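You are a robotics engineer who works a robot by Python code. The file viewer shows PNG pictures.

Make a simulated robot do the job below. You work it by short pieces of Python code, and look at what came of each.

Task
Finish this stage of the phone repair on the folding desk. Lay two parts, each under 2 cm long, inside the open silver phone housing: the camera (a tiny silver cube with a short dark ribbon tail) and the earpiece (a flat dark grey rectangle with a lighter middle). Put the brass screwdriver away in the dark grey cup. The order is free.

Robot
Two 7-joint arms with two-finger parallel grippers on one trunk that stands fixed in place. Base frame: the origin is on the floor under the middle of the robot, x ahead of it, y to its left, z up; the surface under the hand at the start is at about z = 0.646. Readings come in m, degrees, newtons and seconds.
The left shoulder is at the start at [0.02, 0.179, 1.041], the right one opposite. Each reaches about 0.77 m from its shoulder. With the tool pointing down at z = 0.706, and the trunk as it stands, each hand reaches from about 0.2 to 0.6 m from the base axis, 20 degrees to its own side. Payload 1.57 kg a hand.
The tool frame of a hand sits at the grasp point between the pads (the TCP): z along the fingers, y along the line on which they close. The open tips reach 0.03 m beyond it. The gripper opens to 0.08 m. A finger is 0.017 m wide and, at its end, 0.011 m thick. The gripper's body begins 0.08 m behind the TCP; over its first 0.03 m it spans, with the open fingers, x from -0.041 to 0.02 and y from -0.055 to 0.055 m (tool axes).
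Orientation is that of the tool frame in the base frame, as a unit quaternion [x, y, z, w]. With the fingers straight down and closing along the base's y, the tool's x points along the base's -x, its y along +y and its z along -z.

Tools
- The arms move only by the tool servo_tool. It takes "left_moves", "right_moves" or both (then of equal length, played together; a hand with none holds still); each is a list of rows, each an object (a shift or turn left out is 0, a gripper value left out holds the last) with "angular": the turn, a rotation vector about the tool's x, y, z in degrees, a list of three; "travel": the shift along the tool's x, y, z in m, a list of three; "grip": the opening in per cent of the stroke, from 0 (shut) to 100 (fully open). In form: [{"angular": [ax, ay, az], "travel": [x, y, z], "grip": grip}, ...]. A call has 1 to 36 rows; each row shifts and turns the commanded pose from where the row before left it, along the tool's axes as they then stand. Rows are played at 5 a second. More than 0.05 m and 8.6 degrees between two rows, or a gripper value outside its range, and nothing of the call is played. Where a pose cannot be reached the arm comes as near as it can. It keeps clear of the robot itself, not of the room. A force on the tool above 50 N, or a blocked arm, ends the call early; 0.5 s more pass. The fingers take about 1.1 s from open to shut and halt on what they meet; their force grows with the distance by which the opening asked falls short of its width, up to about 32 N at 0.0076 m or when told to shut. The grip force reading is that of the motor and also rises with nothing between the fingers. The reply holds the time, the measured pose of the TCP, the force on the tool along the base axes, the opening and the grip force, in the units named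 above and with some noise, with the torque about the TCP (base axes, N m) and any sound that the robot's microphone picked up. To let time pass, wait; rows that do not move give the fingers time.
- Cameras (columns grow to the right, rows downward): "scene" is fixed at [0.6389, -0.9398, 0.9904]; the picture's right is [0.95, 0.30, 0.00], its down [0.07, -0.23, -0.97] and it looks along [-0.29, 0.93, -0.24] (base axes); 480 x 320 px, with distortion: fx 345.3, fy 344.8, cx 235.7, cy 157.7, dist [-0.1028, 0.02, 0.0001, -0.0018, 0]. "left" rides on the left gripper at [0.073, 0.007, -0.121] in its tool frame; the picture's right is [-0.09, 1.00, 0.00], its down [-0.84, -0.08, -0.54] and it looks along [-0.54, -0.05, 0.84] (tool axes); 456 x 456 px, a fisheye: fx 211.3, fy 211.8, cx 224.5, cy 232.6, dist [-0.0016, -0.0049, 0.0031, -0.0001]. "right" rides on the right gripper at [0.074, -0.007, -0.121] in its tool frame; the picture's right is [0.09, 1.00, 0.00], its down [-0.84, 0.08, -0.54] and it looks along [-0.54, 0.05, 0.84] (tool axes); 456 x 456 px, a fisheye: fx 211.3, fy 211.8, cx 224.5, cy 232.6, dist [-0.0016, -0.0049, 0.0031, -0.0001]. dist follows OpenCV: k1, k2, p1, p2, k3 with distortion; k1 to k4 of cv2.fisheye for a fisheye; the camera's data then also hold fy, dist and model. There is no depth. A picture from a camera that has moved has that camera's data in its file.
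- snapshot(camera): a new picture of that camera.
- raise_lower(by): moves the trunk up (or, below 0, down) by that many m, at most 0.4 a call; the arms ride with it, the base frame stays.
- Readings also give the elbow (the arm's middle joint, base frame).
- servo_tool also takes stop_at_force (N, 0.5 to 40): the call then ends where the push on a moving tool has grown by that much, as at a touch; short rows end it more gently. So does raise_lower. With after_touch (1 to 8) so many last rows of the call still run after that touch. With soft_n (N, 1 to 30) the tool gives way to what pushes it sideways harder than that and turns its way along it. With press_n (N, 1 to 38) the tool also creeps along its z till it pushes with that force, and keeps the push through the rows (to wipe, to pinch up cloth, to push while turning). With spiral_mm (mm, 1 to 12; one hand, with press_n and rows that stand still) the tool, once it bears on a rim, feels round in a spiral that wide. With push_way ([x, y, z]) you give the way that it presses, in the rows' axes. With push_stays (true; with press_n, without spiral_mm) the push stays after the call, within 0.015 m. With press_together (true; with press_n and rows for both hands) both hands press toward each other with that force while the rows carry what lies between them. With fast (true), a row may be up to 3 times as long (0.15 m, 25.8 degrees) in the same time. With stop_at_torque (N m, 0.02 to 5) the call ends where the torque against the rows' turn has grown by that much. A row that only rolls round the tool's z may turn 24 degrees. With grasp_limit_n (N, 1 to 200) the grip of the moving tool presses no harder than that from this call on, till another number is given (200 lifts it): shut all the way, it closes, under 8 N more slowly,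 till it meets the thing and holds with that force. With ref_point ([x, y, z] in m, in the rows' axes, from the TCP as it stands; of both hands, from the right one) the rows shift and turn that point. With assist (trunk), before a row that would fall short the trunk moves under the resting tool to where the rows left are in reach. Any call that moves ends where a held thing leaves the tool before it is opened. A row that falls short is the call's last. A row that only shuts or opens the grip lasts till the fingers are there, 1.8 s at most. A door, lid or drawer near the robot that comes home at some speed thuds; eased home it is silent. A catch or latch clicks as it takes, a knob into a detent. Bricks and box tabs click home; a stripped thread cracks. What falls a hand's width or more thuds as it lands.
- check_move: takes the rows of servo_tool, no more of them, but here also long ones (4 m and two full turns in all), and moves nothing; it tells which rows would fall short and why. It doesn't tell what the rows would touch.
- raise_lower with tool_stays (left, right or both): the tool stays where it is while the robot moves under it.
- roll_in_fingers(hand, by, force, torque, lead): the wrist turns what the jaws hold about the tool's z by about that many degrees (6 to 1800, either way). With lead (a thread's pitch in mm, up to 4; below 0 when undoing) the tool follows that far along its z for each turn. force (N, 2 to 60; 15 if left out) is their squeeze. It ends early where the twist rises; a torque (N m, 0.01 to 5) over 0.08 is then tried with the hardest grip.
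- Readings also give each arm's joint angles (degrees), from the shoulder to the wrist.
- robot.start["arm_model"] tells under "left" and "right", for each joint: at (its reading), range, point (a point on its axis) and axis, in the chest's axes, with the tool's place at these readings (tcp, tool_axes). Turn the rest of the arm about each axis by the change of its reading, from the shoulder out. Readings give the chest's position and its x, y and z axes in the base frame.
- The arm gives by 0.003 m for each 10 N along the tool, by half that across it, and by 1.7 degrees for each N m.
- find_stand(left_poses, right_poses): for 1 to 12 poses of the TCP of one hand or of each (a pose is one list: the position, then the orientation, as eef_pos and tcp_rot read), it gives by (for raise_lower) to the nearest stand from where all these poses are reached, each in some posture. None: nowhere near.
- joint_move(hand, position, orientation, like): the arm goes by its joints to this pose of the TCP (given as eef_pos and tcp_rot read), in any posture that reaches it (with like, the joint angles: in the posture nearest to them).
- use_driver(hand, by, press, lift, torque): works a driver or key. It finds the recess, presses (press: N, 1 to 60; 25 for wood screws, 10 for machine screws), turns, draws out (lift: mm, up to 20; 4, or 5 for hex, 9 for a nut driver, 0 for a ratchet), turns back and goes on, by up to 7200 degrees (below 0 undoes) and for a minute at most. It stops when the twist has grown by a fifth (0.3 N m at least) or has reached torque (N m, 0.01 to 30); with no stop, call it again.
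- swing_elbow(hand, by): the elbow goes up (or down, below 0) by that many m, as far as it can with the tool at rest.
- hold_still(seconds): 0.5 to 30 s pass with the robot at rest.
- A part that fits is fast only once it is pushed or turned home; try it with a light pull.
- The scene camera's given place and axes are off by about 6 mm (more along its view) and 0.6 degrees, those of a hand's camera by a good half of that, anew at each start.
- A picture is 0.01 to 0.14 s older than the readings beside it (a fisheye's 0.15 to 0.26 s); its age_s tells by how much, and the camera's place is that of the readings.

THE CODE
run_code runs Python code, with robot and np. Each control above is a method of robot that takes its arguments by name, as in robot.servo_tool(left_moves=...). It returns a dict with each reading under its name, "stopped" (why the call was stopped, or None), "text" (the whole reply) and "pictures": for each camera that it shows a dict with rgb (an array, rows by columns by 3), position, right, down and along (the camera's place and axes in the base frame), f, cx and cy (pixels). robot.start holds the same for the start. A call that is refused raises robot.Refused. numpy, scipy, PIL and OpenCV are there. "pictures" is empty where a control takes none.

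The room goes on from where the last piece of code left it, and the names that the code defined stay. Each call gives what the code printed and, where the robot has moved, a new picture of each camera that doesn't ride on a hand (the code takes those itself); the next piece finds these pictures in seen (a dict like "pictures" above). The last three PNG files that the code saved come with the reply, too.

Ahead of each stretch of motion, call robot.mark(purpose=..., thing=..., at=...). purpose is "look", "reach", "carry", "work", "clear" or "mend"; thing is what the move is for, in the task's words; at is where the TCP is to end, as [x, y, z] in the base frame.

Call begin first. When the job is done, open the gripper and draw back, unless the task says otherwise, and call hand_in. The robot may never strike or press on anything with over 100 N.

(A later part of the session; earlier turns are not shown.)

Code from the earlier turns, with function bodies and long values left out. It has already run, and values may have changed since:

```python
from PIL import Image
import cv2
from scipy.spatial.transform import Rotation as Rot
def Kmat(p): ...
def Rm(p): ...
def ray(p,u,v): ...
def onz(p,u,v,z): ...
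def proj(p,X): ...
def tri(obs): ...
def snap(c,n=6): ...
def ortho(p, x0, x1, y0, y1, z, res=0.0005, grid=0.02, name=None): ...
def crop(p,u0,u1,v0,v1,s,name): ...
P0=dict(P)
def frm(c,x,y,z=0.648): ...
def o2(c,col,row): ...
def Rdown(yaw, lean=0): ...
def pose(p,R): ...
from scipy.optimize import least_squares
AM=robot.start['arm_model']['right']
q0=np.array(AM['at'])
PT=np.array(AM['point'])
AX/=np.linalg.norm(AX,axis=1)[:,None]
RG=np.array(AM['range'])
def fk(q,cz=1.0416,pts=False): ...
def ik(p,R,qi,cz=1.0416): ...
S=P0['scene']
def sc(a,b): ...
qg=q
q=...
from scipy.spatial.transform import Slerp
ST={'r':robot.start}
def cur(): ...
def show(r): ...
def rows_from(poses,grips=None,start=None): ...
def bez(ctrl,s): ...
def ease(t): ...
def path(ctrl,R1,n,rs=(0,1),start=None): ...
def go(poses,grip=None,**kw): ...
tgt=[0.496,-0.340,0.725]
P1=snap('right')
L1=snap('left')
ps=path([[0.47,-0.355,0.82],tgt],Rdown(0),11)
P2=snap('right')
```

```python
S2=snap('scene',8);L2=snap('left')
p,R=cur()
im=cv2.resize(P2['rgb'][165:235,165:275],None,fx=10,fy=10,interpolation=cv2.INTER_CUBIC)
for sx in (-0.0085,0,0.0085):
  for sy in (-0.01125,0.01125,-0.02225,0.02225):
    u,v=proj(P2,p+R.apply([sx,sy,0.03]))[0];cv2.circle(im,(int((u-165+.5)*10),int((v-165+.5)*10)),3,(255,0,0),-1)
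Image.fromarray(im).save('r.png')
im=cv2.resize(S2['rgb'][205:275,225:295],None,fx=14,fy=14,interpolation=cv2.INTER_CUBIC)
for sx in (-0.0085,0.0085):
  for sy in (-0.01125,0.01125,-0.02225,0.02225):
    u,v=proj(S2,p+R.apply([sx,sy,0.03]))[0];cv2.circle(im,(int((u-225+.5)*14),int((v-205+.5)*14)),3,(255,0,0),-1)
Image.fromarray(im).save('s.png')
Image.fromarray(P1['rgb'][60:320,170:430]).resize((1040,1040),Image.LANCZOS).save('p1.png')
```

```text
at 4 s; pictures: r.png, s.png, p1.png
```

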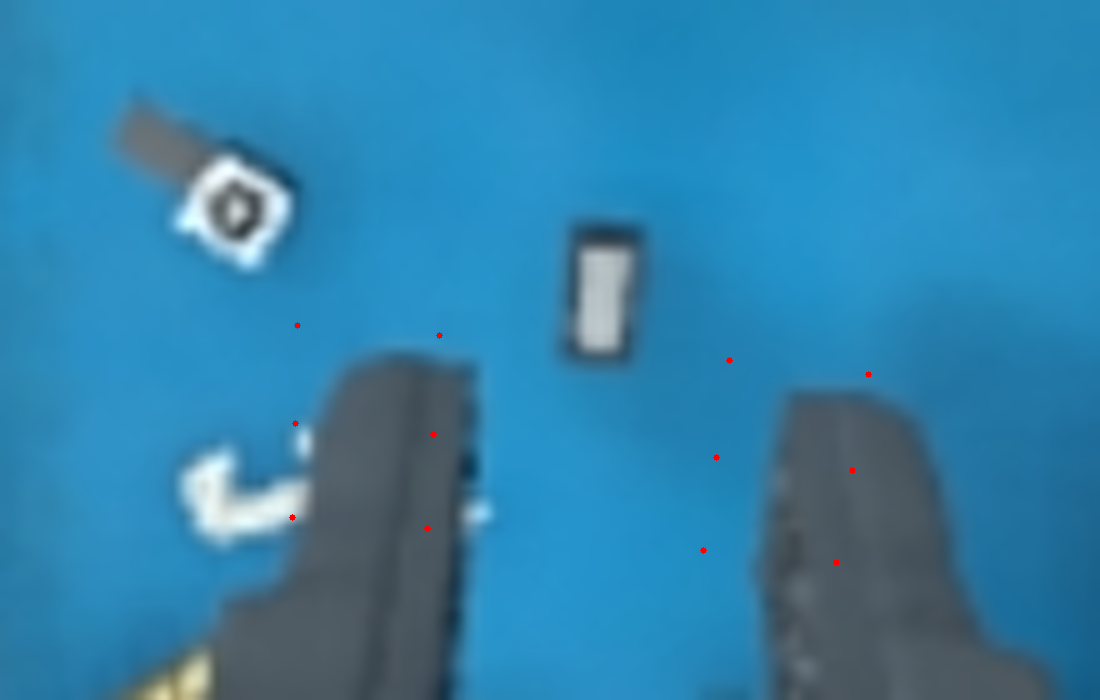

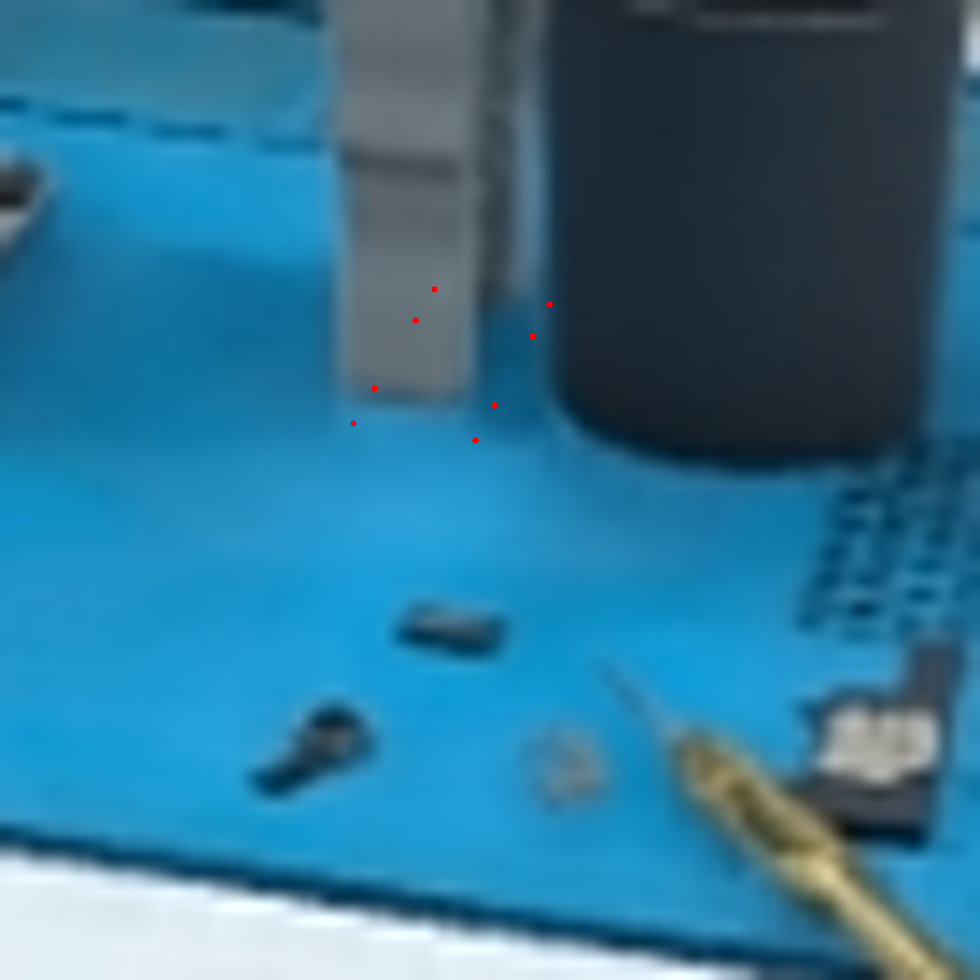

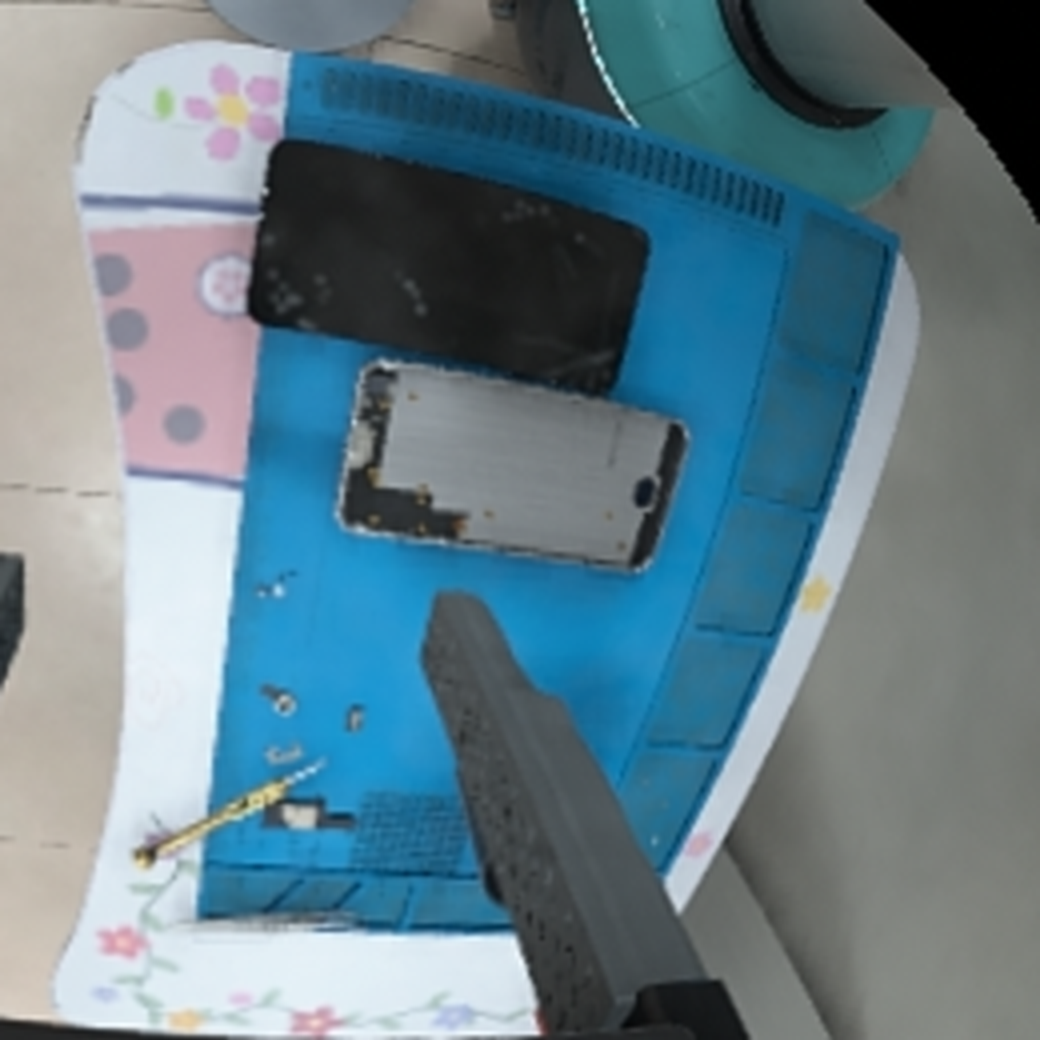

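```python
def patch(p,X,h,res=0.0003):
    im=ortho(p,X[0]-h,X[0]+h,X[1]-h,X[1]+h,X[2],res=res,grid=0).astype(np.float32)
    return im
def match(ref,p,X,h=0.012,m=0.009,res=0.0003,blur=3):
    a=cv2.GaussianBlur(patch(ref,X,h,res),(0,0),blur);b=cv2.GaussianBlur(patch(p,X,h+m,res),(0,0),blur)
    c=cv2.matchTemplate(b,a,cv2.TM_CCOEFF_NORMED);_,mx,_,l=cv2.minMaxLoc(c)
    d=np.array([l[1]*res-m,l[0]*res-m,0]);return proj(p,np.array(X)+d)[0],mx,d
VW={'S':('scene',P0['scene']),'L0':('left',P0['left']),'L1':('left',L1),'R0':('right',P0['right']),'R1':('right',P1),'R2':('right',P2)}
FE={'dot':([0.361,-0.435,0.647],0.013),'flower':([0.683,-0.451,0.647],0.018),'yel':([0.399,-0.092,0.647],0.011),'pink':([0.579,-0.093,0.647],0.011),'fl2':([0.228,-0.428,0.647],0.016),
 'ear':([0.499,-0.339,0.652],0.009),'cam':([0.49,-0.377,0.654],0.01),'hole':([0.361,-0.223,0.652],0.008),'spk':([0.562,-0.357,0.654],0.012),'board':([0.385,-0.335,0.653],0.012),'fl3':([0.594,-0.427,0.647],0.008),'screws':([0.432,-0.389,0.651],0.009)}
OB=[]
for f,(X,h) in FE.items():
    s=f
    for v,(c,p) in VW.items():
        uv,mx,d=match(P1,p,X,h);s+=' | %s %.2f %s'%(v,mx,np.round(d[:2]*1000,1))
        OB.append((f,v,uv,mx))
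    print(s)
Image.fromarray(L1['rgb']).resize((912,912),Image.LANCZOS).save('l.png')
crop(P2,90,370,280,380,5,'r.png')
```

```text
dot | S 0.99 [-6.9 -1.2] | L0 0.96 [-5.7 -1.5] | L1 0.98 [-6. -3.] | R0 0.99 [-1.8 -2.1] | R1 1.00 [0. 0.] | R2 0.99 [-0.3 -0.3]
flower | S 0.95 [-5.4 -1.2] | L0 0.56 [9.  2.4] | L1 0.61 [-3.3 -7.5] | R0 0.99 [-3.9 -2.1] | R1 1.00 [0. 0.] | R2 0.96 [-3.6 -0.3]
yel | S 0.88 [-8.1  5.1] | L0 0.97 [-5.4 -7.2] | L1 0.96 [-4.5 -8.4] | R0 0.99 [-3.  -4.5] | R1 1.00 [0. 0.] | R2 0.98 [-1.5 -3.3]
pink | S 0.94 [-7.8  4.2] | L0 0.99 [-4.2 -9. ] | L1 0.94 [-5.1 -9. ] | R0 0.99 [-3.6 -4.5] | R1 1.00 [0. 0.] | R2 0.99 [-2.7 -3.3]
fl2 | S 0.91 [-8.4 -1.2] | L0 0.72 [-8.1 -2.4] | L1 0.65 [-8.7 -3.9] | R0 0.98 [-2.1 -2.1] | R1 1.00 [0. 0.] | R2 0.00 [-9. -9.]
ear | S 0.66 [-5.1 -2.4] | L0 0.62 [-6.  -3.3] | L1 0.69 [-5.1 -4.2] | R0 0.93 [-3.3 -2.7] | R1 1.00 [0. 0.] | R2 0.80 [-1.8 -1.2]
cam | S 0.55 [-2.1 -3.3] | L0 0.71 [-6.3 -2.1] | L1 0.61 [-5.4 -2.7] | R0 0.81 [-3.  -2.4] | R1 1.00 [0. 0.] | R2 0.84 [-2.1 -0.9]
hole | S 0.95 [-6.3 -2.4] | L0 0.97 [-4.8 -1.8] | L1 0.98 [-4.2 -3. ] | R0 0.99 [-2.1 -2.7] | R1 1.00 [0. 0.] | R2 0.99 [ 0.  -2.7]
spk | S 0.76 [-5.7 -1.5] | L0 0.95 [-6.3 -3.6] | L1 0.96 [-5.1 -5.4] | R0 0.98 [-3.3 -2.7] | R1 1.00 [0. 0.] | R2 0.41 [-2.1  3. ]
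board | S 0.93 [-6.6 -3.3] | L0 0.98 [-5.4 -1.2] | L1 0.99 [-5.1 -2.1] | R0 0.99 [-2.1 -2.4] | R1 1.00 [ 0.  -0.3] | R2 0.99 [ 0.3 -0.9]
fl3 | S 0.69 [-4.5 -3.6] | L0 0.79 [-3.6 -9. ] | L1 0.78 [-8.4 -4.2] | R0 0.94 [-3.3 -3.6] | R1 1.00 [0. 0.] | R2 0.89 [-2.7 -2.4]
screws | S 0.53 [-5.7  0.9] | L0 0.81 [-5.4 -2.1] | L1 0.84 [-5.4 -3.6] | R0 0.87 [-2.7 -0.9] | R1 1.00 [0. 0.] | R2 0.89 [-0.9 -0.6]
at 4 s; pictures: l.png, r.png
```

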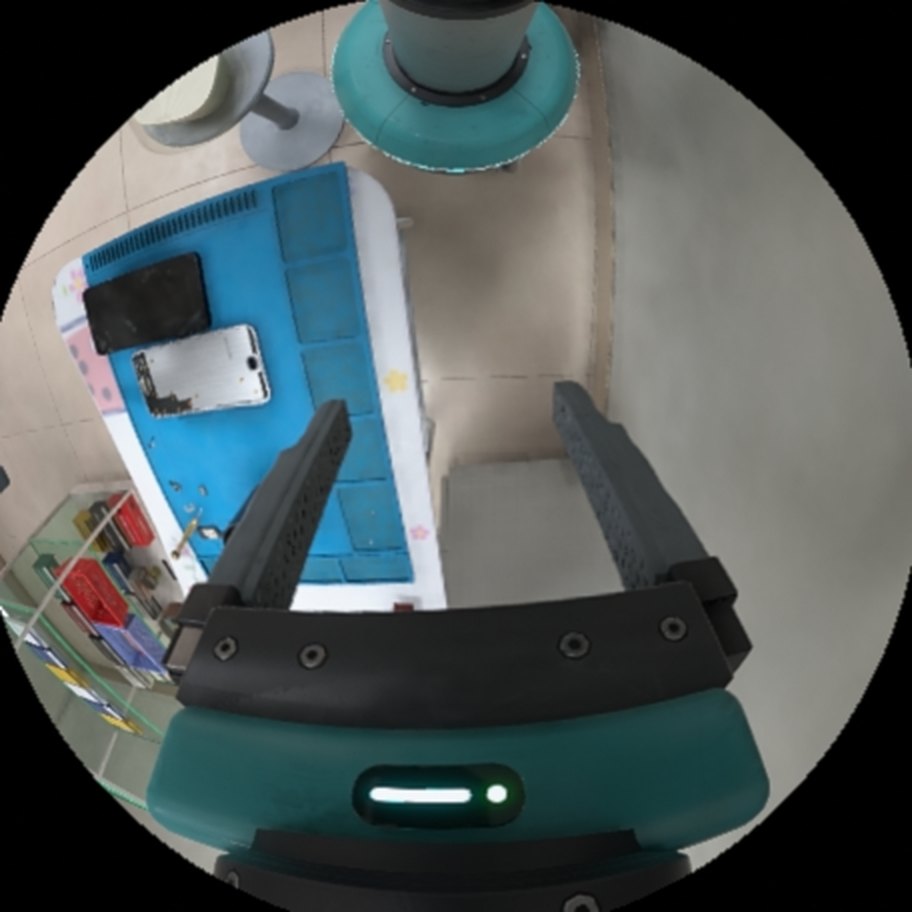

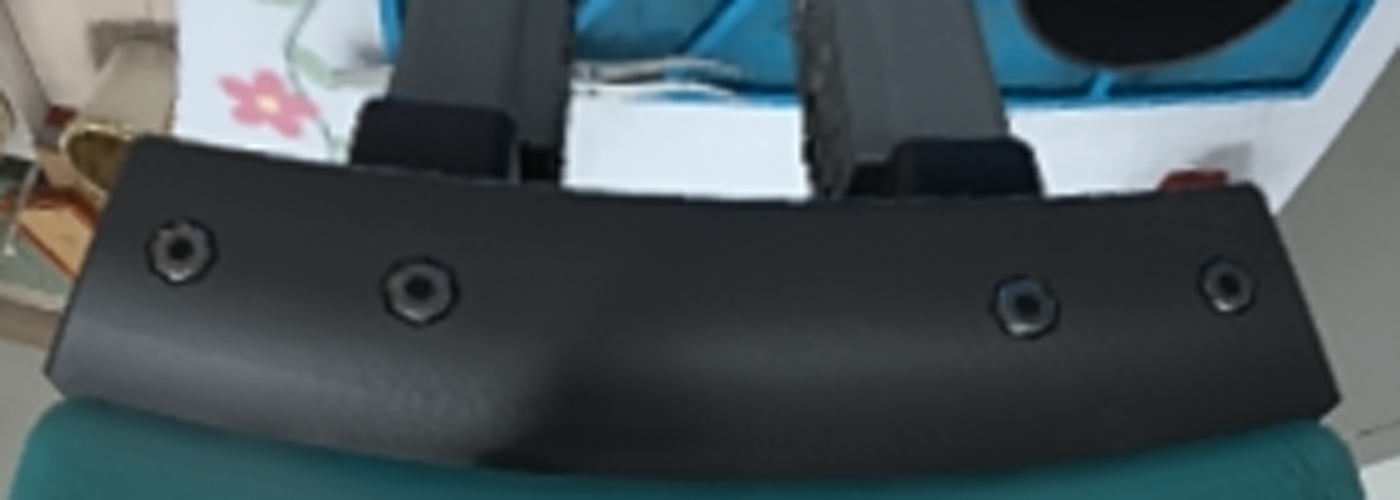

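```python
print([np.array(robot.snapshot(camera='right')['pictures']['right']['position']) for i in range(3)])
def corr(p,e):
    q=dict(p);M=Rm(p);M2=Rot.from_rotvec(e[3:6]).as_matrix()@M
    q['position']=np.array(p['position'])+M.T@e[:3];q['right'],q['down'],q['along']=M2;return q
def intool(p,pos,quat):
    R=Rot.from_quat(quat).inv();q=dict(p);q['position']=R.apply(np.array(p['position'])-pos)
    for k in('right','down','along'):q[k]=R.apply(np.array(p[k]))
    return q
st=robot.start
TR=intool(P2,cur()[0],cur()[1].as_quat());TL=intool(P0['left'],np.array(st['left_eef_pos']),st['left_tcp_rot'])
print(TR['position'],TR['along'],TL['position'],TL['along'])
bad={('flower','L0'),('flower','L1'),('fl2','R2'),('fl2','L0'),('fl2','L1'),('spk','R2'),('cam','S'),('fl3','L0'),('fl3','L1'),('fl3','S'),('screws','S'),('pink','L0'),('pink','L1')}
OBS=[o for o in OB if (o[0],o[1]) not in bad]
h=lambda a,b:np.array([a/2-.25,b/2-.25])
tipsR=[(-.01125,np.array([165+47.6-.5,165+36.2-.5])),(.01125,np.array([165+78.8-.5,165+39.3-.5])),(-.04,h(351,398)),(.04,h(556,416))]
tipsL=[(-.04,h(346,400)),(.04,h(554,382))]
scrR=[h(252.5,660),h(348,676.5),h(590,682.5),h(671,674.5)];scrL=[h(225,648),h(313,655.5),h(574,644),h(673,628.5)]
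pT,RT=cur()
def BA():
    fn=list(FE);vn=list(VW);nv=len(vn)
    def un(x): return {'scene':x[:6],'left':x[6:12],'right':x[12:18]},x[18:18+6*nv].reshape(-1,6),x[18+6*nv:18+6*nv+7],x[18+6*nv+7:].reshape(-1,3)
    def f(x):
        E,V,G,X=un(x);r=[]
        cams={v:corr(corr(VW[v][1],E[VW[v][0]]),V[i]) for i,v in enumerate(vn)}
        for ft,v,uv,mx in OBS: r+=list((proj(cams[v],X[fn.index(ft)])[0]-uv)/(0.25 if mx>0.9 else 0.5))
        for T,tips,scr,c in((TR,tipsR,scrR,'right'),(TL,tipsL,scrL,'left')):
            cm=corr(T,E[c])
            for y,uv in tips: r+=list((proj(cm,[G[4],y+np.sign(y)*G[5],G[6]])[0]-uv)/0.5)
            for y,uv in zip((-G[2],-G[3],G[3],G[2]),scr): r+=list((proj(cm,[G[0],y,G[1]])[0]-uv)/0.5)
        r+=[(G[0]-0.02)/0.002,(G[4]-0.008)/0.001,G[5]/0.001,(G[6]-0.03)/0.001]
        r+=list((proj(cams['S'],pT+RT.apply([0,-0.021,G[6]-0.001]))[0]-[225+408/14-.5,205+402/14-.5])/[0.4,1.0])
        for c,(a,b) in dict(scene=(0.005,0.45),left=(0.0025,0.25),right=(0.0025,0.25)).items(): r+=list(E[c][:3]/a)+list(E[c][3:]/np.radians(b))
        r+=list((V[:,:3]/0.0004).ravel())+list((V[:,3:]/np.radians(0.08)).ravel())
        zs=[X[fn.index(k)][2] for k in('dot','flower','yel','pink','fl2','fl3')]
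        r+=list((zs-np.mean(zs))/0.0002)
        return np.array(r)
    x0=np.r_[np.zeros(18+6*nv),[0.02,-0.09,0.04,0.02,0.008,0,0.03],np.array([FE[k][0] for k in fn]).ravel()]
    s=least_squares(f,x0,loss='soft_l1',x_scale=0.001);E,V,G,X=un(s.x)
    print('rms',np.sqrt(np.mean(s.fun**2)))
    for c in E:print(c,np.round(E[c][:3]*1000,1),np.round(np.degrees(E[c][3:]),2))
    print(np.round(G,4))
    for k,x in zip(fn,X):print(k,np.round(x,4))
    return E,{v:corr(corr(VW[v][1],E[VW[v][0]]),V[i]) for i,v in enumerate(vn)}
E,CM=BA()
ortho(CM['R2'],0.47,0.52,-0.40,-0.32,0.652,res=0.0001,grid=0.005,name='o.png')
ortho(CM['R2'],0.30,0.42,-0.39,-0.19,0.652,res=0.0002,grid=0.02,name='o2.png')
```

```text
[array([ 0.4213, -0.3462,  0.8443]), array([ 0.4213, -0.3462,  0.8443]), array([ 0.4213, -0.3462,  0.8443])]
[ 0.07453965 -0.0049     -0.11975116] [-0.54038112  0.0501      0.84002092] [ 0.07278485  0.00764558 -0.1232    ] [-0.53860312 -0.0489773   0.8411    ]
rms 0.5905399844804451
scene [ 0.8 -0.1  1.3] [ 0.27 -0.08 -0.12]
left [-1.5  1.6  2.5] [-0.09  0.11  0.2 ]
right [-3.3 -1.7 -2.2] [-0.02  0.18  0.03]
[ 0.0212 -0.0915  0.0328  0.018   0.0081  0.0011  0.03  ]
dot [ 0.3578 -0.4406  0.6476]
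flower [ 0.6784 -0.4573  0.6477]
yel [ 0.3954 -0.1015  0.6479]
pink [ 0.574  -0.102   0.6477]
fl2 [ 0.2247 -0.4337  0.6477]
ear [ 0.4958 -0.3452  0.6511]
cam [ 0.4867 -0.3831  0.6532]
hole [ 0.3583 -0.2289  0.6504]
spk [ 0.5583 -0.3636  0.6539]
board [ 0.3824 -0.3407  0.6513]
fl3 [ 0.5897 -0.4344  0.6477]
screws [ 0.4288 -0.3949  0.6506]
at 4 s; pictures: o.png, o2.png
```

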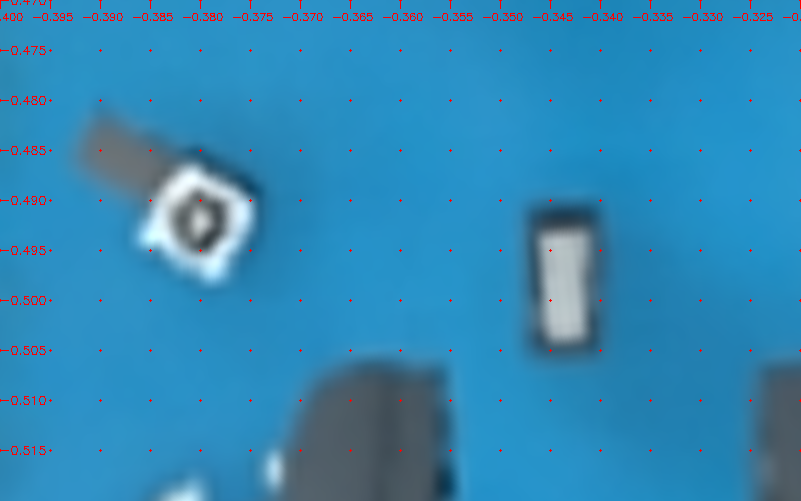

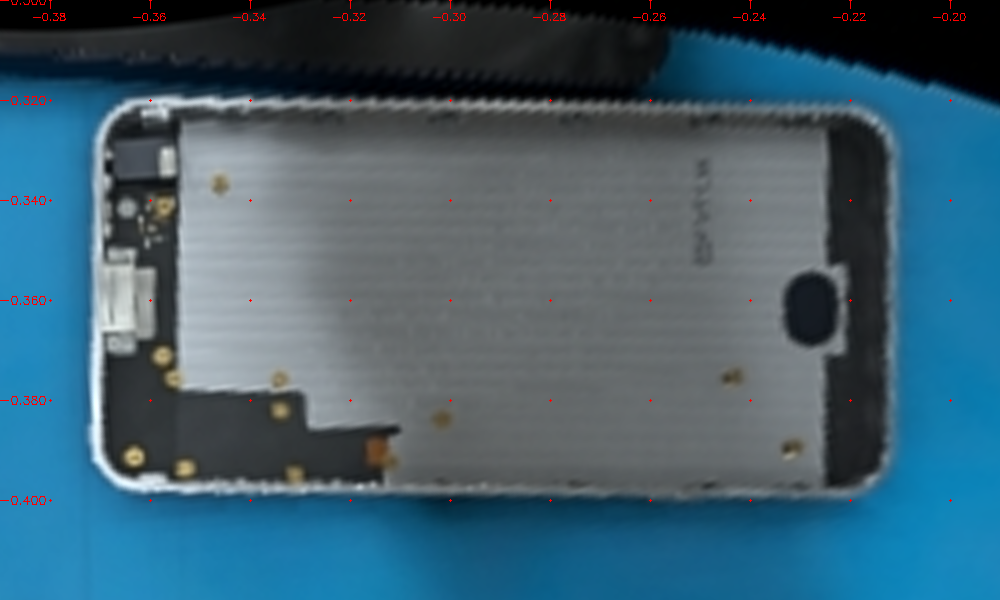

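```python
r=robot.snapshot(camera='right');print(r.keys(),r['text'],ST['r']['pictures'].keys())
def nominal(pos,ri,do,al,base):
    M=np.array([ri,do,al],float);U,_,Vt=np.linalg.svd(M);M=U@Vt
    q=dict(base);q['position']=np.array(pos);q['right'],q['down'],q['along']=M;return q
D=Rot.from_quat([0,1,0,0]).inv()
av=lambda ps,k:np.mean([D.apply(np.array(p[k])) for p in ps],0)
rs=[P0['right'],P1,P2];ls=[P0['left'],L1,L2]
for p_ in rs+ls:print(p_['position'],p_['right'],p_['along'])
TR=nominal([0.074,-0.007,-0.121],av(rs,'right'),av(rs,'down'),av(rs,'along'),P2)
TL=nominal([0.073,0.007,-0.121],av(ls,'right'),av(ls,'down'),av(ls,'along'),L1)
P2n=dict(P2);P2n['position']=np.array([0.4956,-0.3402,0.7242])+[-0.074,-0.007,0.121]
VW['R2']=('right',P2n);pT=np.array([0.4956,-0.3402,0.7242])
E,CM=BA()
ortho(CM['R2'],0.47,0.52,-0.40,-0.32,0.652,res=0.0001,grid=0.005,name='o.png')
```

```text
dict_keys(['stopped', 'text', 'taken', 'pictures']) taken dict_keys([])
[ 0.2705 -0.4288  1.085 ] [-9.340e-02  9.956e-01 -4.000e-04] [ 0.5384  0.0502 -0.8411]
[ 0.271  -0.4272  0.9957] [-9.450e-02  9.956e-01  4.000e-04] [ 0.54    0.0516 -0.84  ]
[ 0.4213 -0.3462  0.8443] [-9.340e-02  9.956e-01 -5.000e-04] [ 0.5387  0.0501 -0.8411]
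[ 0.265  -0.0303  1.0918] [0.0915 0.9958 0.0019] [ 0.5387 -0.0479 -0.8411]
[ 0.2645 -0.0312  1.0012] [9.150e-02 9.958e-01 2.000e-04] [ 0.5405 -0.0496 -0.8399]
[ 0.2637 -0.0295  1.0011] [9.180e-02 9.957e-01 7.000e-04] [ 0.5395 -0.049  -0.8405]
rms 0.533109164554176
scene [ 1.  -0.   3.7] [ 0.26 -0.1  -0.15]
left [-1.1  2.9  1.1] [-0.19 -0.03  0.11]
right [-1.1 -2.6 -1.1] [0.02 0.23 0.01]
[ 0.0215 -0.0916  0.0325  0.0178  0.0081  0.0011  0.03  ]
dot [ 0.3579 -0.439   0.6475]
flower [ 0.678  -0.4559  0.6476]
yel [ 0.3956 -0.1004  0.6477]
pink [ 0.5739 -0.1011  0.6476]
fl2 [ 0.2251 -0.4318  0.6476]
ear [ 0.4957 -0.3438  0.651 ]
cam [ 0.4865 -0.3817  0.6532]
hole [ 0.3585 -0.2277  0.6503]
spk [ 0.5582 -0.3621  0.6537]
board [ 0.3824 -0.3393  0.6513]
fl3 [ 0.5894 -0.433   0.6476]
screws [ 0.4287 -0.3933  0.6506]
at 4 s; pictures: o.png
```

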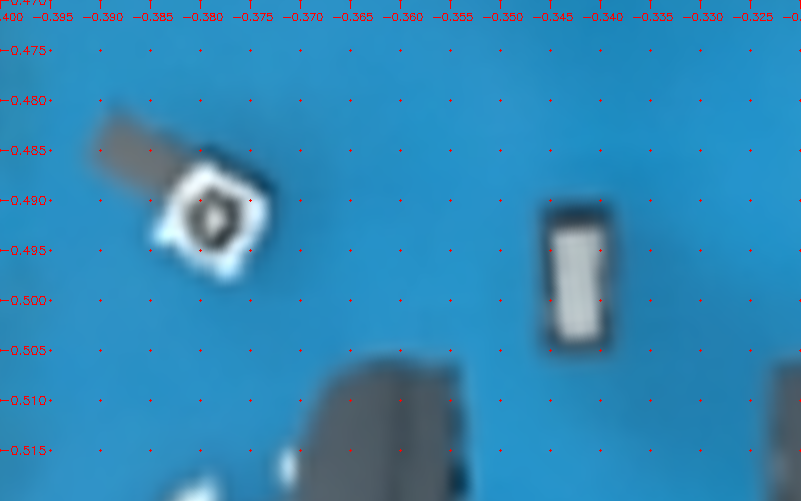

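```python
def rc(n=5): return corr(snap('right',n),E['right'])
robot.mark(purpose='reach',thing='earpiece',at=[0.4983,-0.3423,0.6795])
CMD=(np.array([0.4956,-0.3403,0.7243]),cur()[1])
ps=path([[0.4983,-0.3423,0.705],[0.4983,-0.3423,0.685]],Rdown(2),5,start=CMD)
r=robot.servo_tool(right_moves=rows_from(ps,start=CMD));show(r)
P3=rc();print(P3['position'])
def tipview(Pc,name,op=None):
    p,R=cur();op=op or ST['r']['right_opening']
    im=cv2.resize(Pc['rgb'][175:245,175:285],None,fx=9,fy=9,interpolation=cv2.INTER_CUBIC);T=corr(TR,E['right'])
    for sx in (-0.0085,0,0.0085):
      for sy in (-op/2,0,op/2):
        u,v=proj(T,[sx,sy,0.03])[0];cv2.circle(im,(int((u-175+.5)*9),int((v-175+.5)*9)),2,(255,0,0),-1)
    Image.fromarray(im).save(name)
tipview(P3,'r.png')
ortho(P3,0.47,0.52,-0.40,-0.32,0.652,res=0.0001,grid=0.005,name='o.png')
crop(snap('scene'),225,295,215,285,12,'s.png')
```

```text
{'stopped': None, 't': 5.6, 'right_eef_pos': [0.4989, -0.3442, 0.6854], 'right_tcp_rot': [-0.015, 1.0, 0.0, -0.001], 'right_contact_force': [0.1, 0.0, 0.6], 'right_torque': [0.0, 0.02, 0.03], 'right_opening': 0.0225, 'right_grip_force': 0.1, 'right_joint angles': [76.5, 47.7, -76.8, 61.6, 80.6, -88.6, 11.3], 'right_elbow': [0.2311, -0.3752, 0.9069], "right joints allow a turn about the tool's z of": [160.0, -180.0], 'chest position': [-0.0001, 0.0002, 0.9506]}
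[ 0.42313088 -0.35371249  0.80570544]
at 6 s; pictures: scene, r.png, o.png, s.png
```

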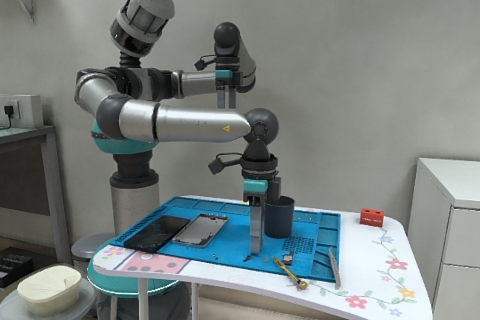

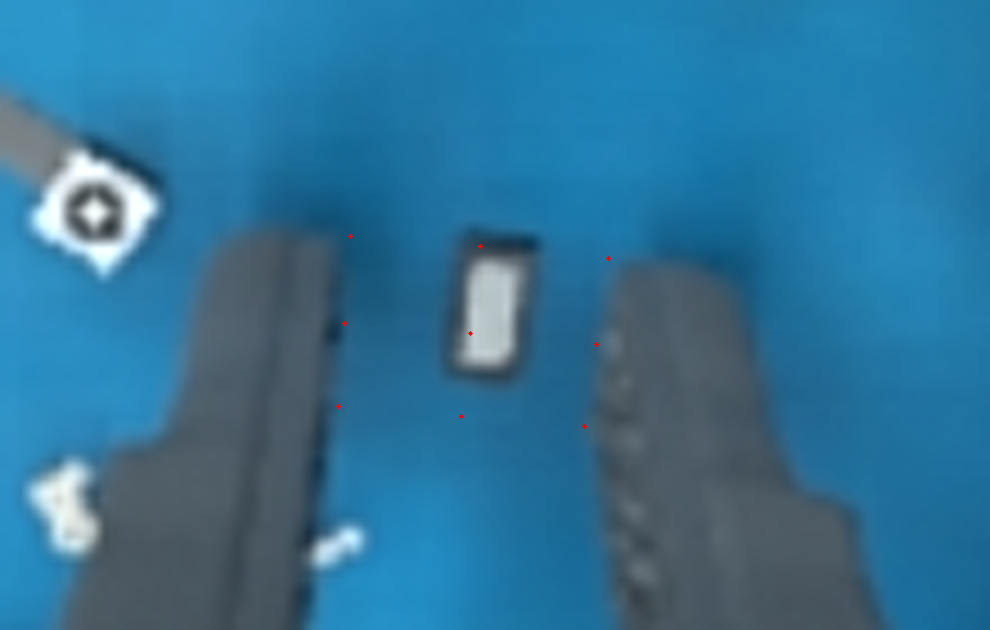

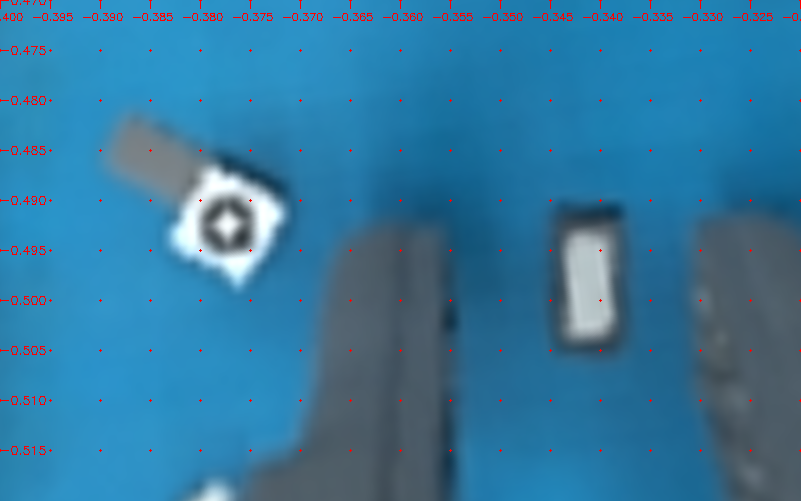

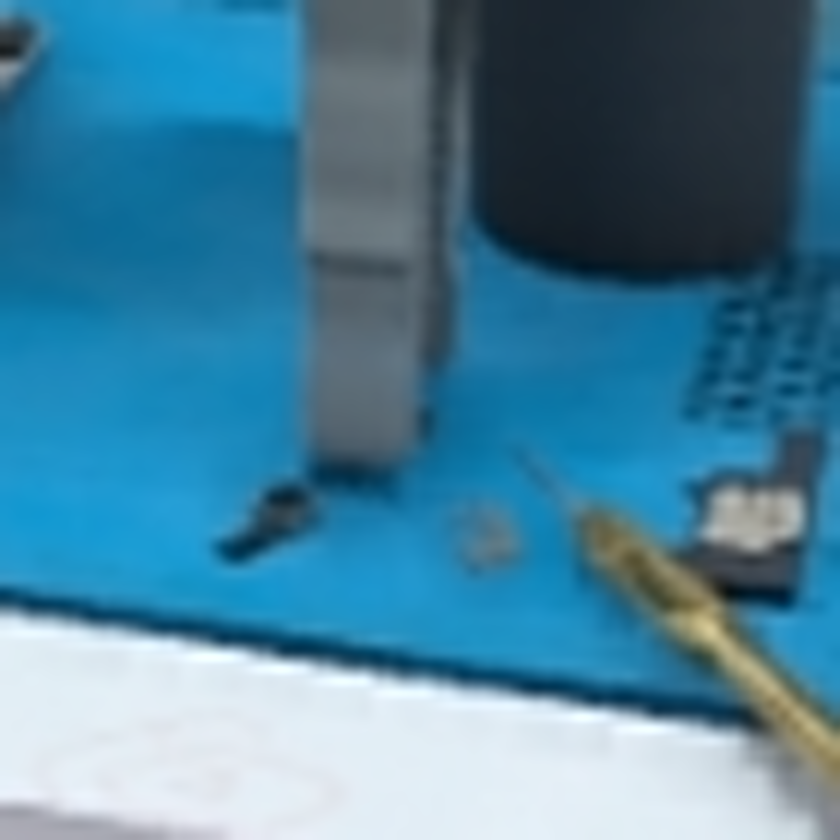

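```python
rows=[{'travel':[0,0.0008,0.0015]},{'travel':[0,0.0007,0.0012]}]+[{'travel':[0,0,0.0008]}]*9
r=robot.servo_tool(right_moves=rows,stop_at_force=2.0);show(r)
P4=rc();print(P4['position'])
tipview(P4,'r.png')
crop(snap('scene'),225,295,215,285,12,'s.png')
```

```text
{'stopped': "stopped in row 9 (right hand): the force on the tool changed by as much as was asked; the commanded pose now lies on the row's line, as far along as the tool got", 't': 7.9, 'right_eef_pos': [0.4995, -0.3413, 0.68], 'right_tcp_rot': [-0.015, 1.0, 0.0, -0.001], 'right_contact_force': [0.0, -0.1, 0.5], 'right_torque': [-0.02, 0.03, 0.01], 'right_opening': 0.0225, 'right_grip_force': 0.1, 'right_joint angles': [75.8, 47.5, -76.8, 61.6, 80.4, -87.9, 11.4], 'right_elbow': [0.2297, -0.376, 0.9037], "right joints allow a turn about the tool's z of": [160.0, -180.0], 'chest position': [-0.0001, 0.0002, 0.9506]}
["stopped in row 9 (right hand): the force on the tool changed by as much as was asked; the commanded pose now lies on the row's line, as far along as the tool got"]
[ 0.42392978 -0.35231044  0.79910406]
at 8 s; pictures: scene, r.png, s.png
```

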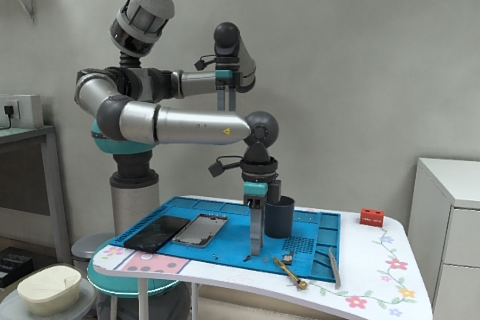

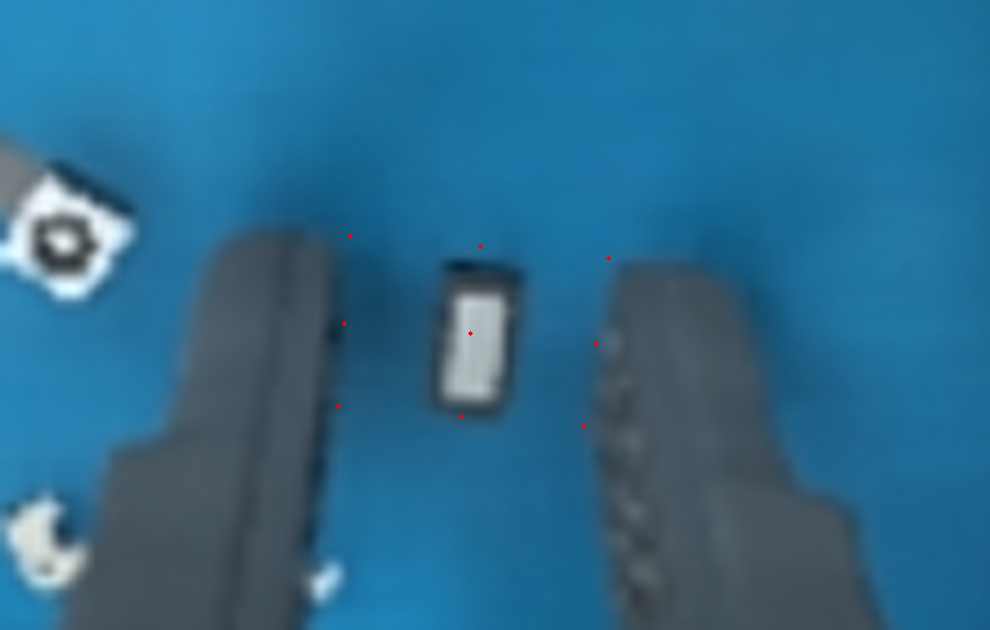

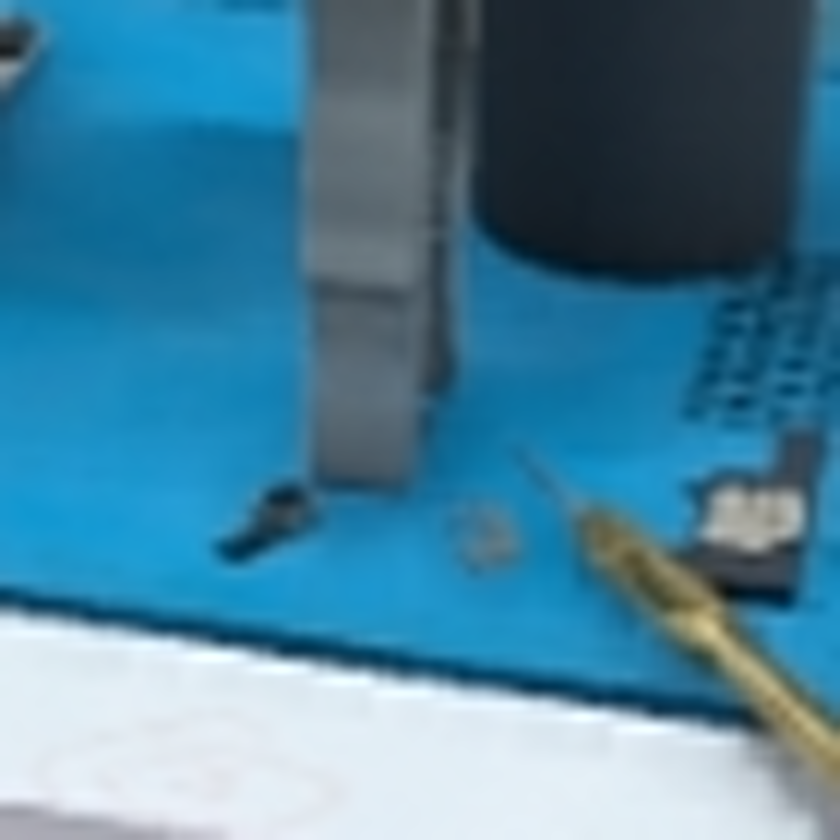

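```python
r=robot.servo_tool(right_moves=[{'grip':0}],grasp_limit_n=7);show(r)
P5=rc();print(P5['position'])
tipview(P5,'r.png')
```

```text
{'stopped': None, 't': 9.2, 'right_eef_pos': [0.4989, -0.3424, 0.6799], 'right_tcp_rot': [-0.015, 1.0, 0.0, -0.001], 'right_contact_force': [0.2, -1.1, 1.0], 'right_mean force': [0.09, -0.11, 0.03], 'right_torque': [-0.02, 0.01, -0.03], 'right_opening': 0.0066, 'right_grip_force': 6.2, 'right_joint angles': [75.8, 47.7, -76.7, 61.8, 80.4, -88.0, 11.5], 'right_elbow': [0.2289, -0.3768, 0.9033], "right joints allow a turn about the tool's z of": [160.0, -180.0], 'chest position': [-0.0001, 0.0002, 0.9506]}
[ 0.42243184 -0.35141582  0.79920827]
at 9 s; pictures: scene, r.png
```

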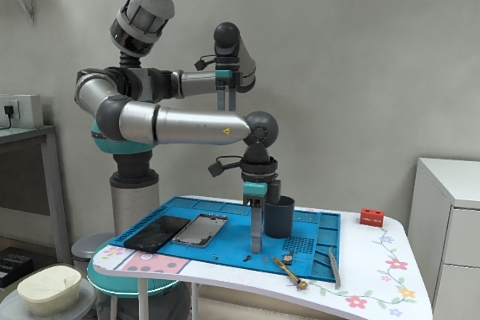

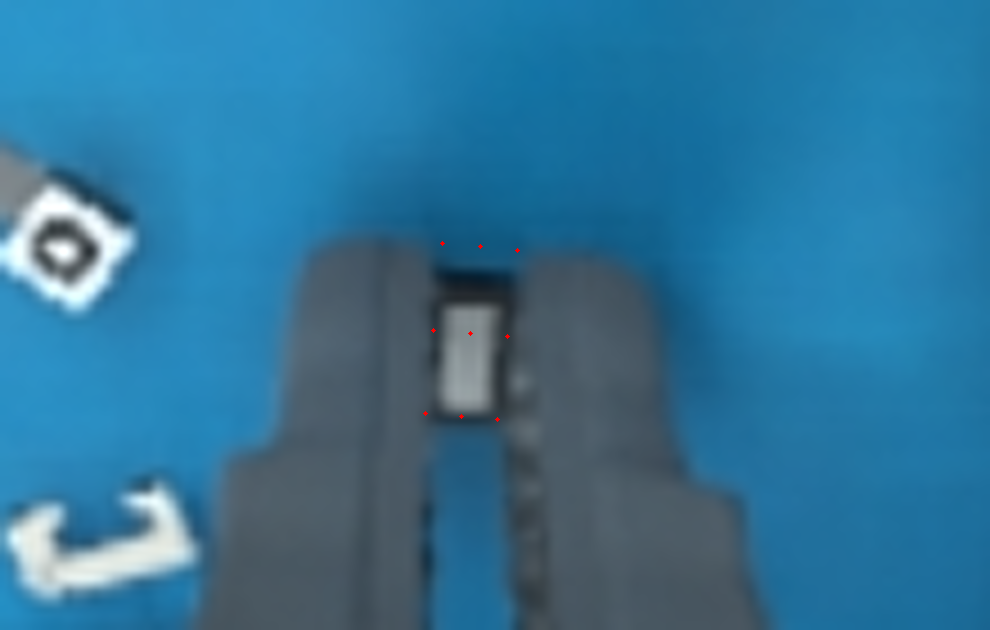

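```python
robot.mark(purpose='carry',thing='earpiece',at=[0.357,-0.267,0.681])
s0=(np.array([0.4986,-0.3418,0.6795]),cur()[1])
ps=path([[0.4986,-0.3418,0.745],[0.357,-0.267,0.75],[0.357,-0.267,0.686]],s0[1],11,start=s0)
r=robot.servo_tool(right_moves=rows_from(ps,start=s0));show(r)
P6=rc();print(P6['position'])
tipview(P6,'r.png')
Image.fromarray(P6['rgb']).resize((912,912),Image.LANCZOS).save('r2.png')
crop(snap('scene'),160,310,190,295,7,'s.png')
```

```text
{'stopped': None, 't': 11.9, 'right_eef_pos': [0.3574, -0.2647, 0.6857], 'right_tcp_rot': [-0.015, 1.0, 0.0, -0.001], 'right_contact_force': [-0.1, -0.1, 0.1], 'right_torque': [-0.01, -0.03, -0.01], 'right_opening': 0.0066, 'right_grip_force': 5.3, 'right_joint angles': [70.6, 67.8, -77.8, 114.0, 81.0, -87.7, 43.9], 'right_elbow': [0.1504, -0.4398, 0.9096], "right joints allow a turn about the tool's z of": [130.0, -210.0], 'chest position': [-0.0001, 0.0002, 0.9503]}
[ 0.28183148 -0.27661253  0.80620088]
at 12 s; pictures: scene, r.png, r2.png, s.png
```

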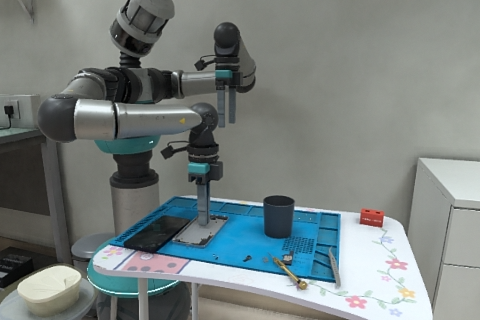

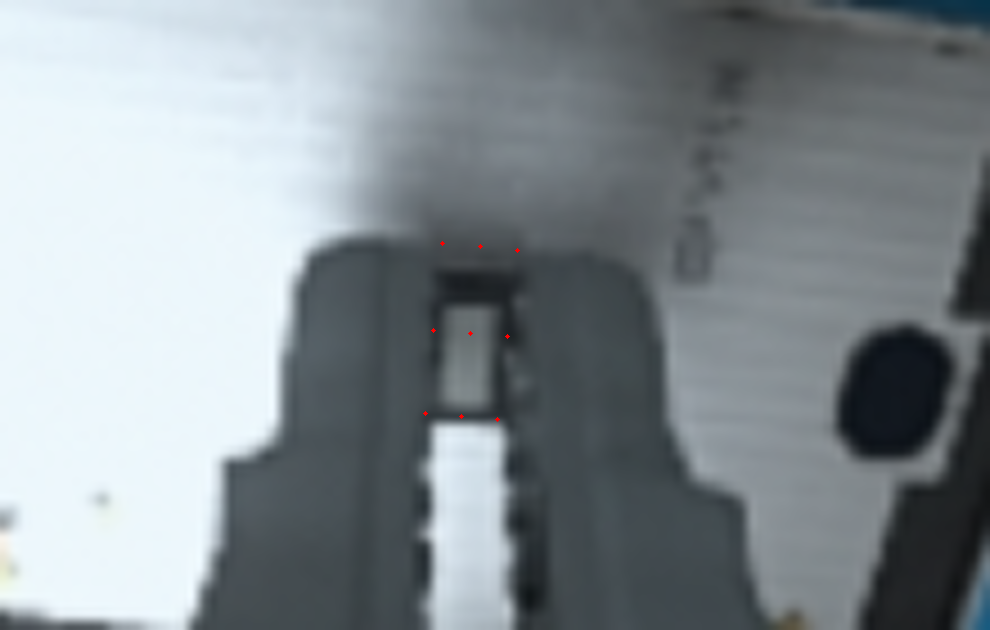

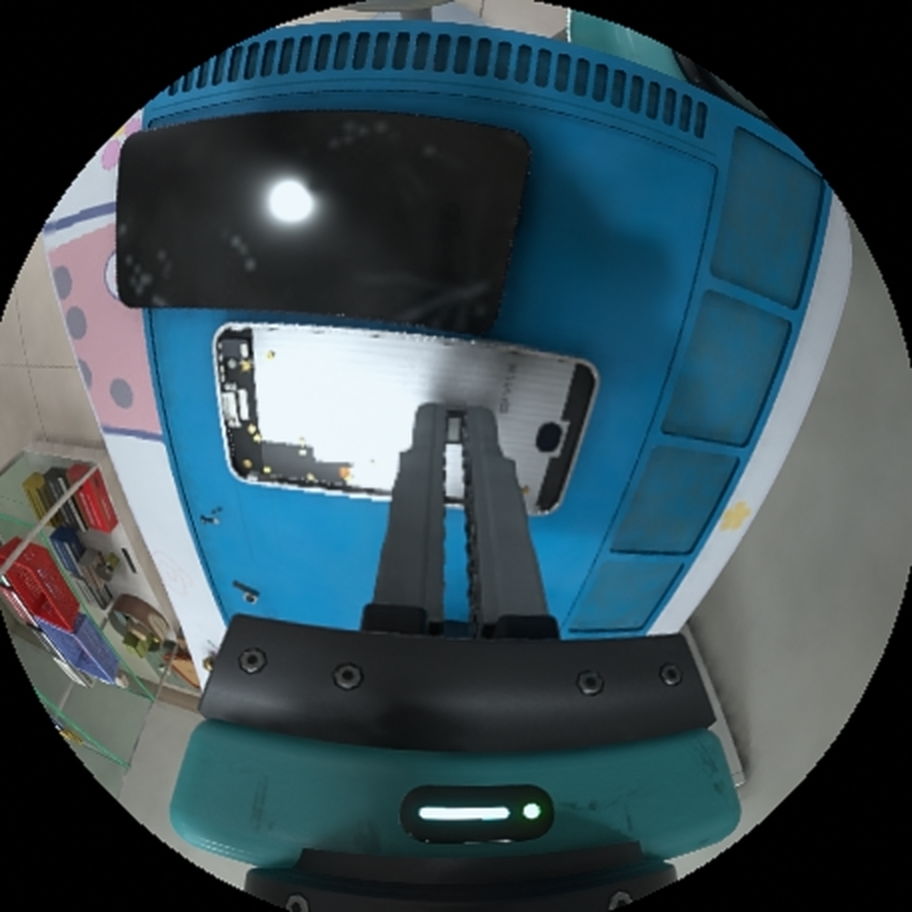

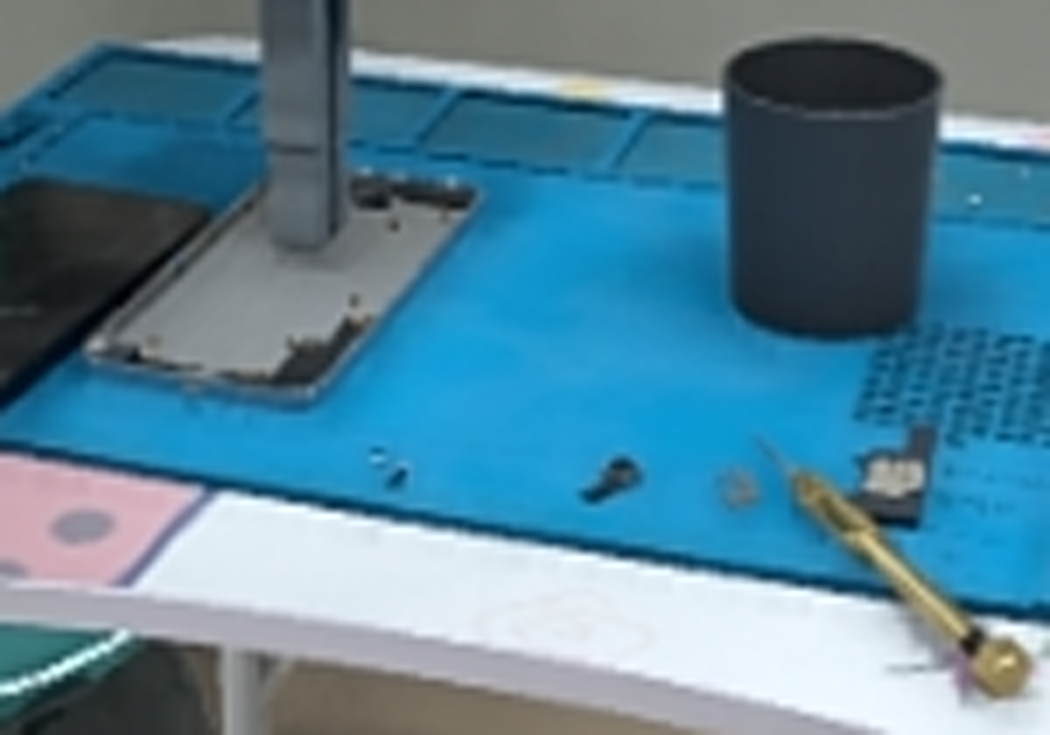

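```python
rows=[{'travel':[0,0,0.0015]}]+[{'travel':[0,0,0.0008]}]*9
r=robot.servo_tool(right_moves=rows,stop_at_force=2.0);show(r)
P7=rc();print(P7['position'])
tipview(P7,'r.png')
a=ortho(P4,0.475,0.505,-0.395,-0.365,0.6545,res=0.00006,grid=0.005);b=ortho(P3,0.475,0.505,-0.395,-0.365,0.6545,res=0.00006,grid=0.005);c=ortho(P5,0.475,0.505,-0.395,-0.365,0.6545,res=0.00006,grid=0.005)
Image.fromarray(np.hstack([a,b,c])).save('o.png')
```

```text
{'stopped': "stopped in row 8 (right hand): the force on the tool changed by as much as was asked; the commanded pose now lies on the row's line, as far along as the tool got", 't': 14.0, 'right_eef_pos': [0.3575, -0.2669, 0.68], 'right_tcp_rot': [-0.015, 1.0, 0.0, -0.001], 'right_contact_force': [0.2, -0.9, 0.7], 'right_torque': [-0.04, -0.01, 0.04], 'right_opening': 0.0066, 'right_grip_force': 5.2, 'right_joint angles': [69.9, 67.7, -78.0, 113.5, 80.6, -87.0, 43.5], 'right_elbow': [0.1512, -0.44, 0.9091], "right joints allow a turn about the tool's z of": [130.0, -210.0], 'chest position': [-0.0001, 0.0002, 0.9503]}
["stopped in row 8 (right hand): the force on the tool changed by as much as was asked; the commanded pose now lies on the row's line, as far along as the tool got"]
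[ 0.28253145 -0.27871424  0.80210678]
at 14 s; pictures: scene, r.png, o.png
```

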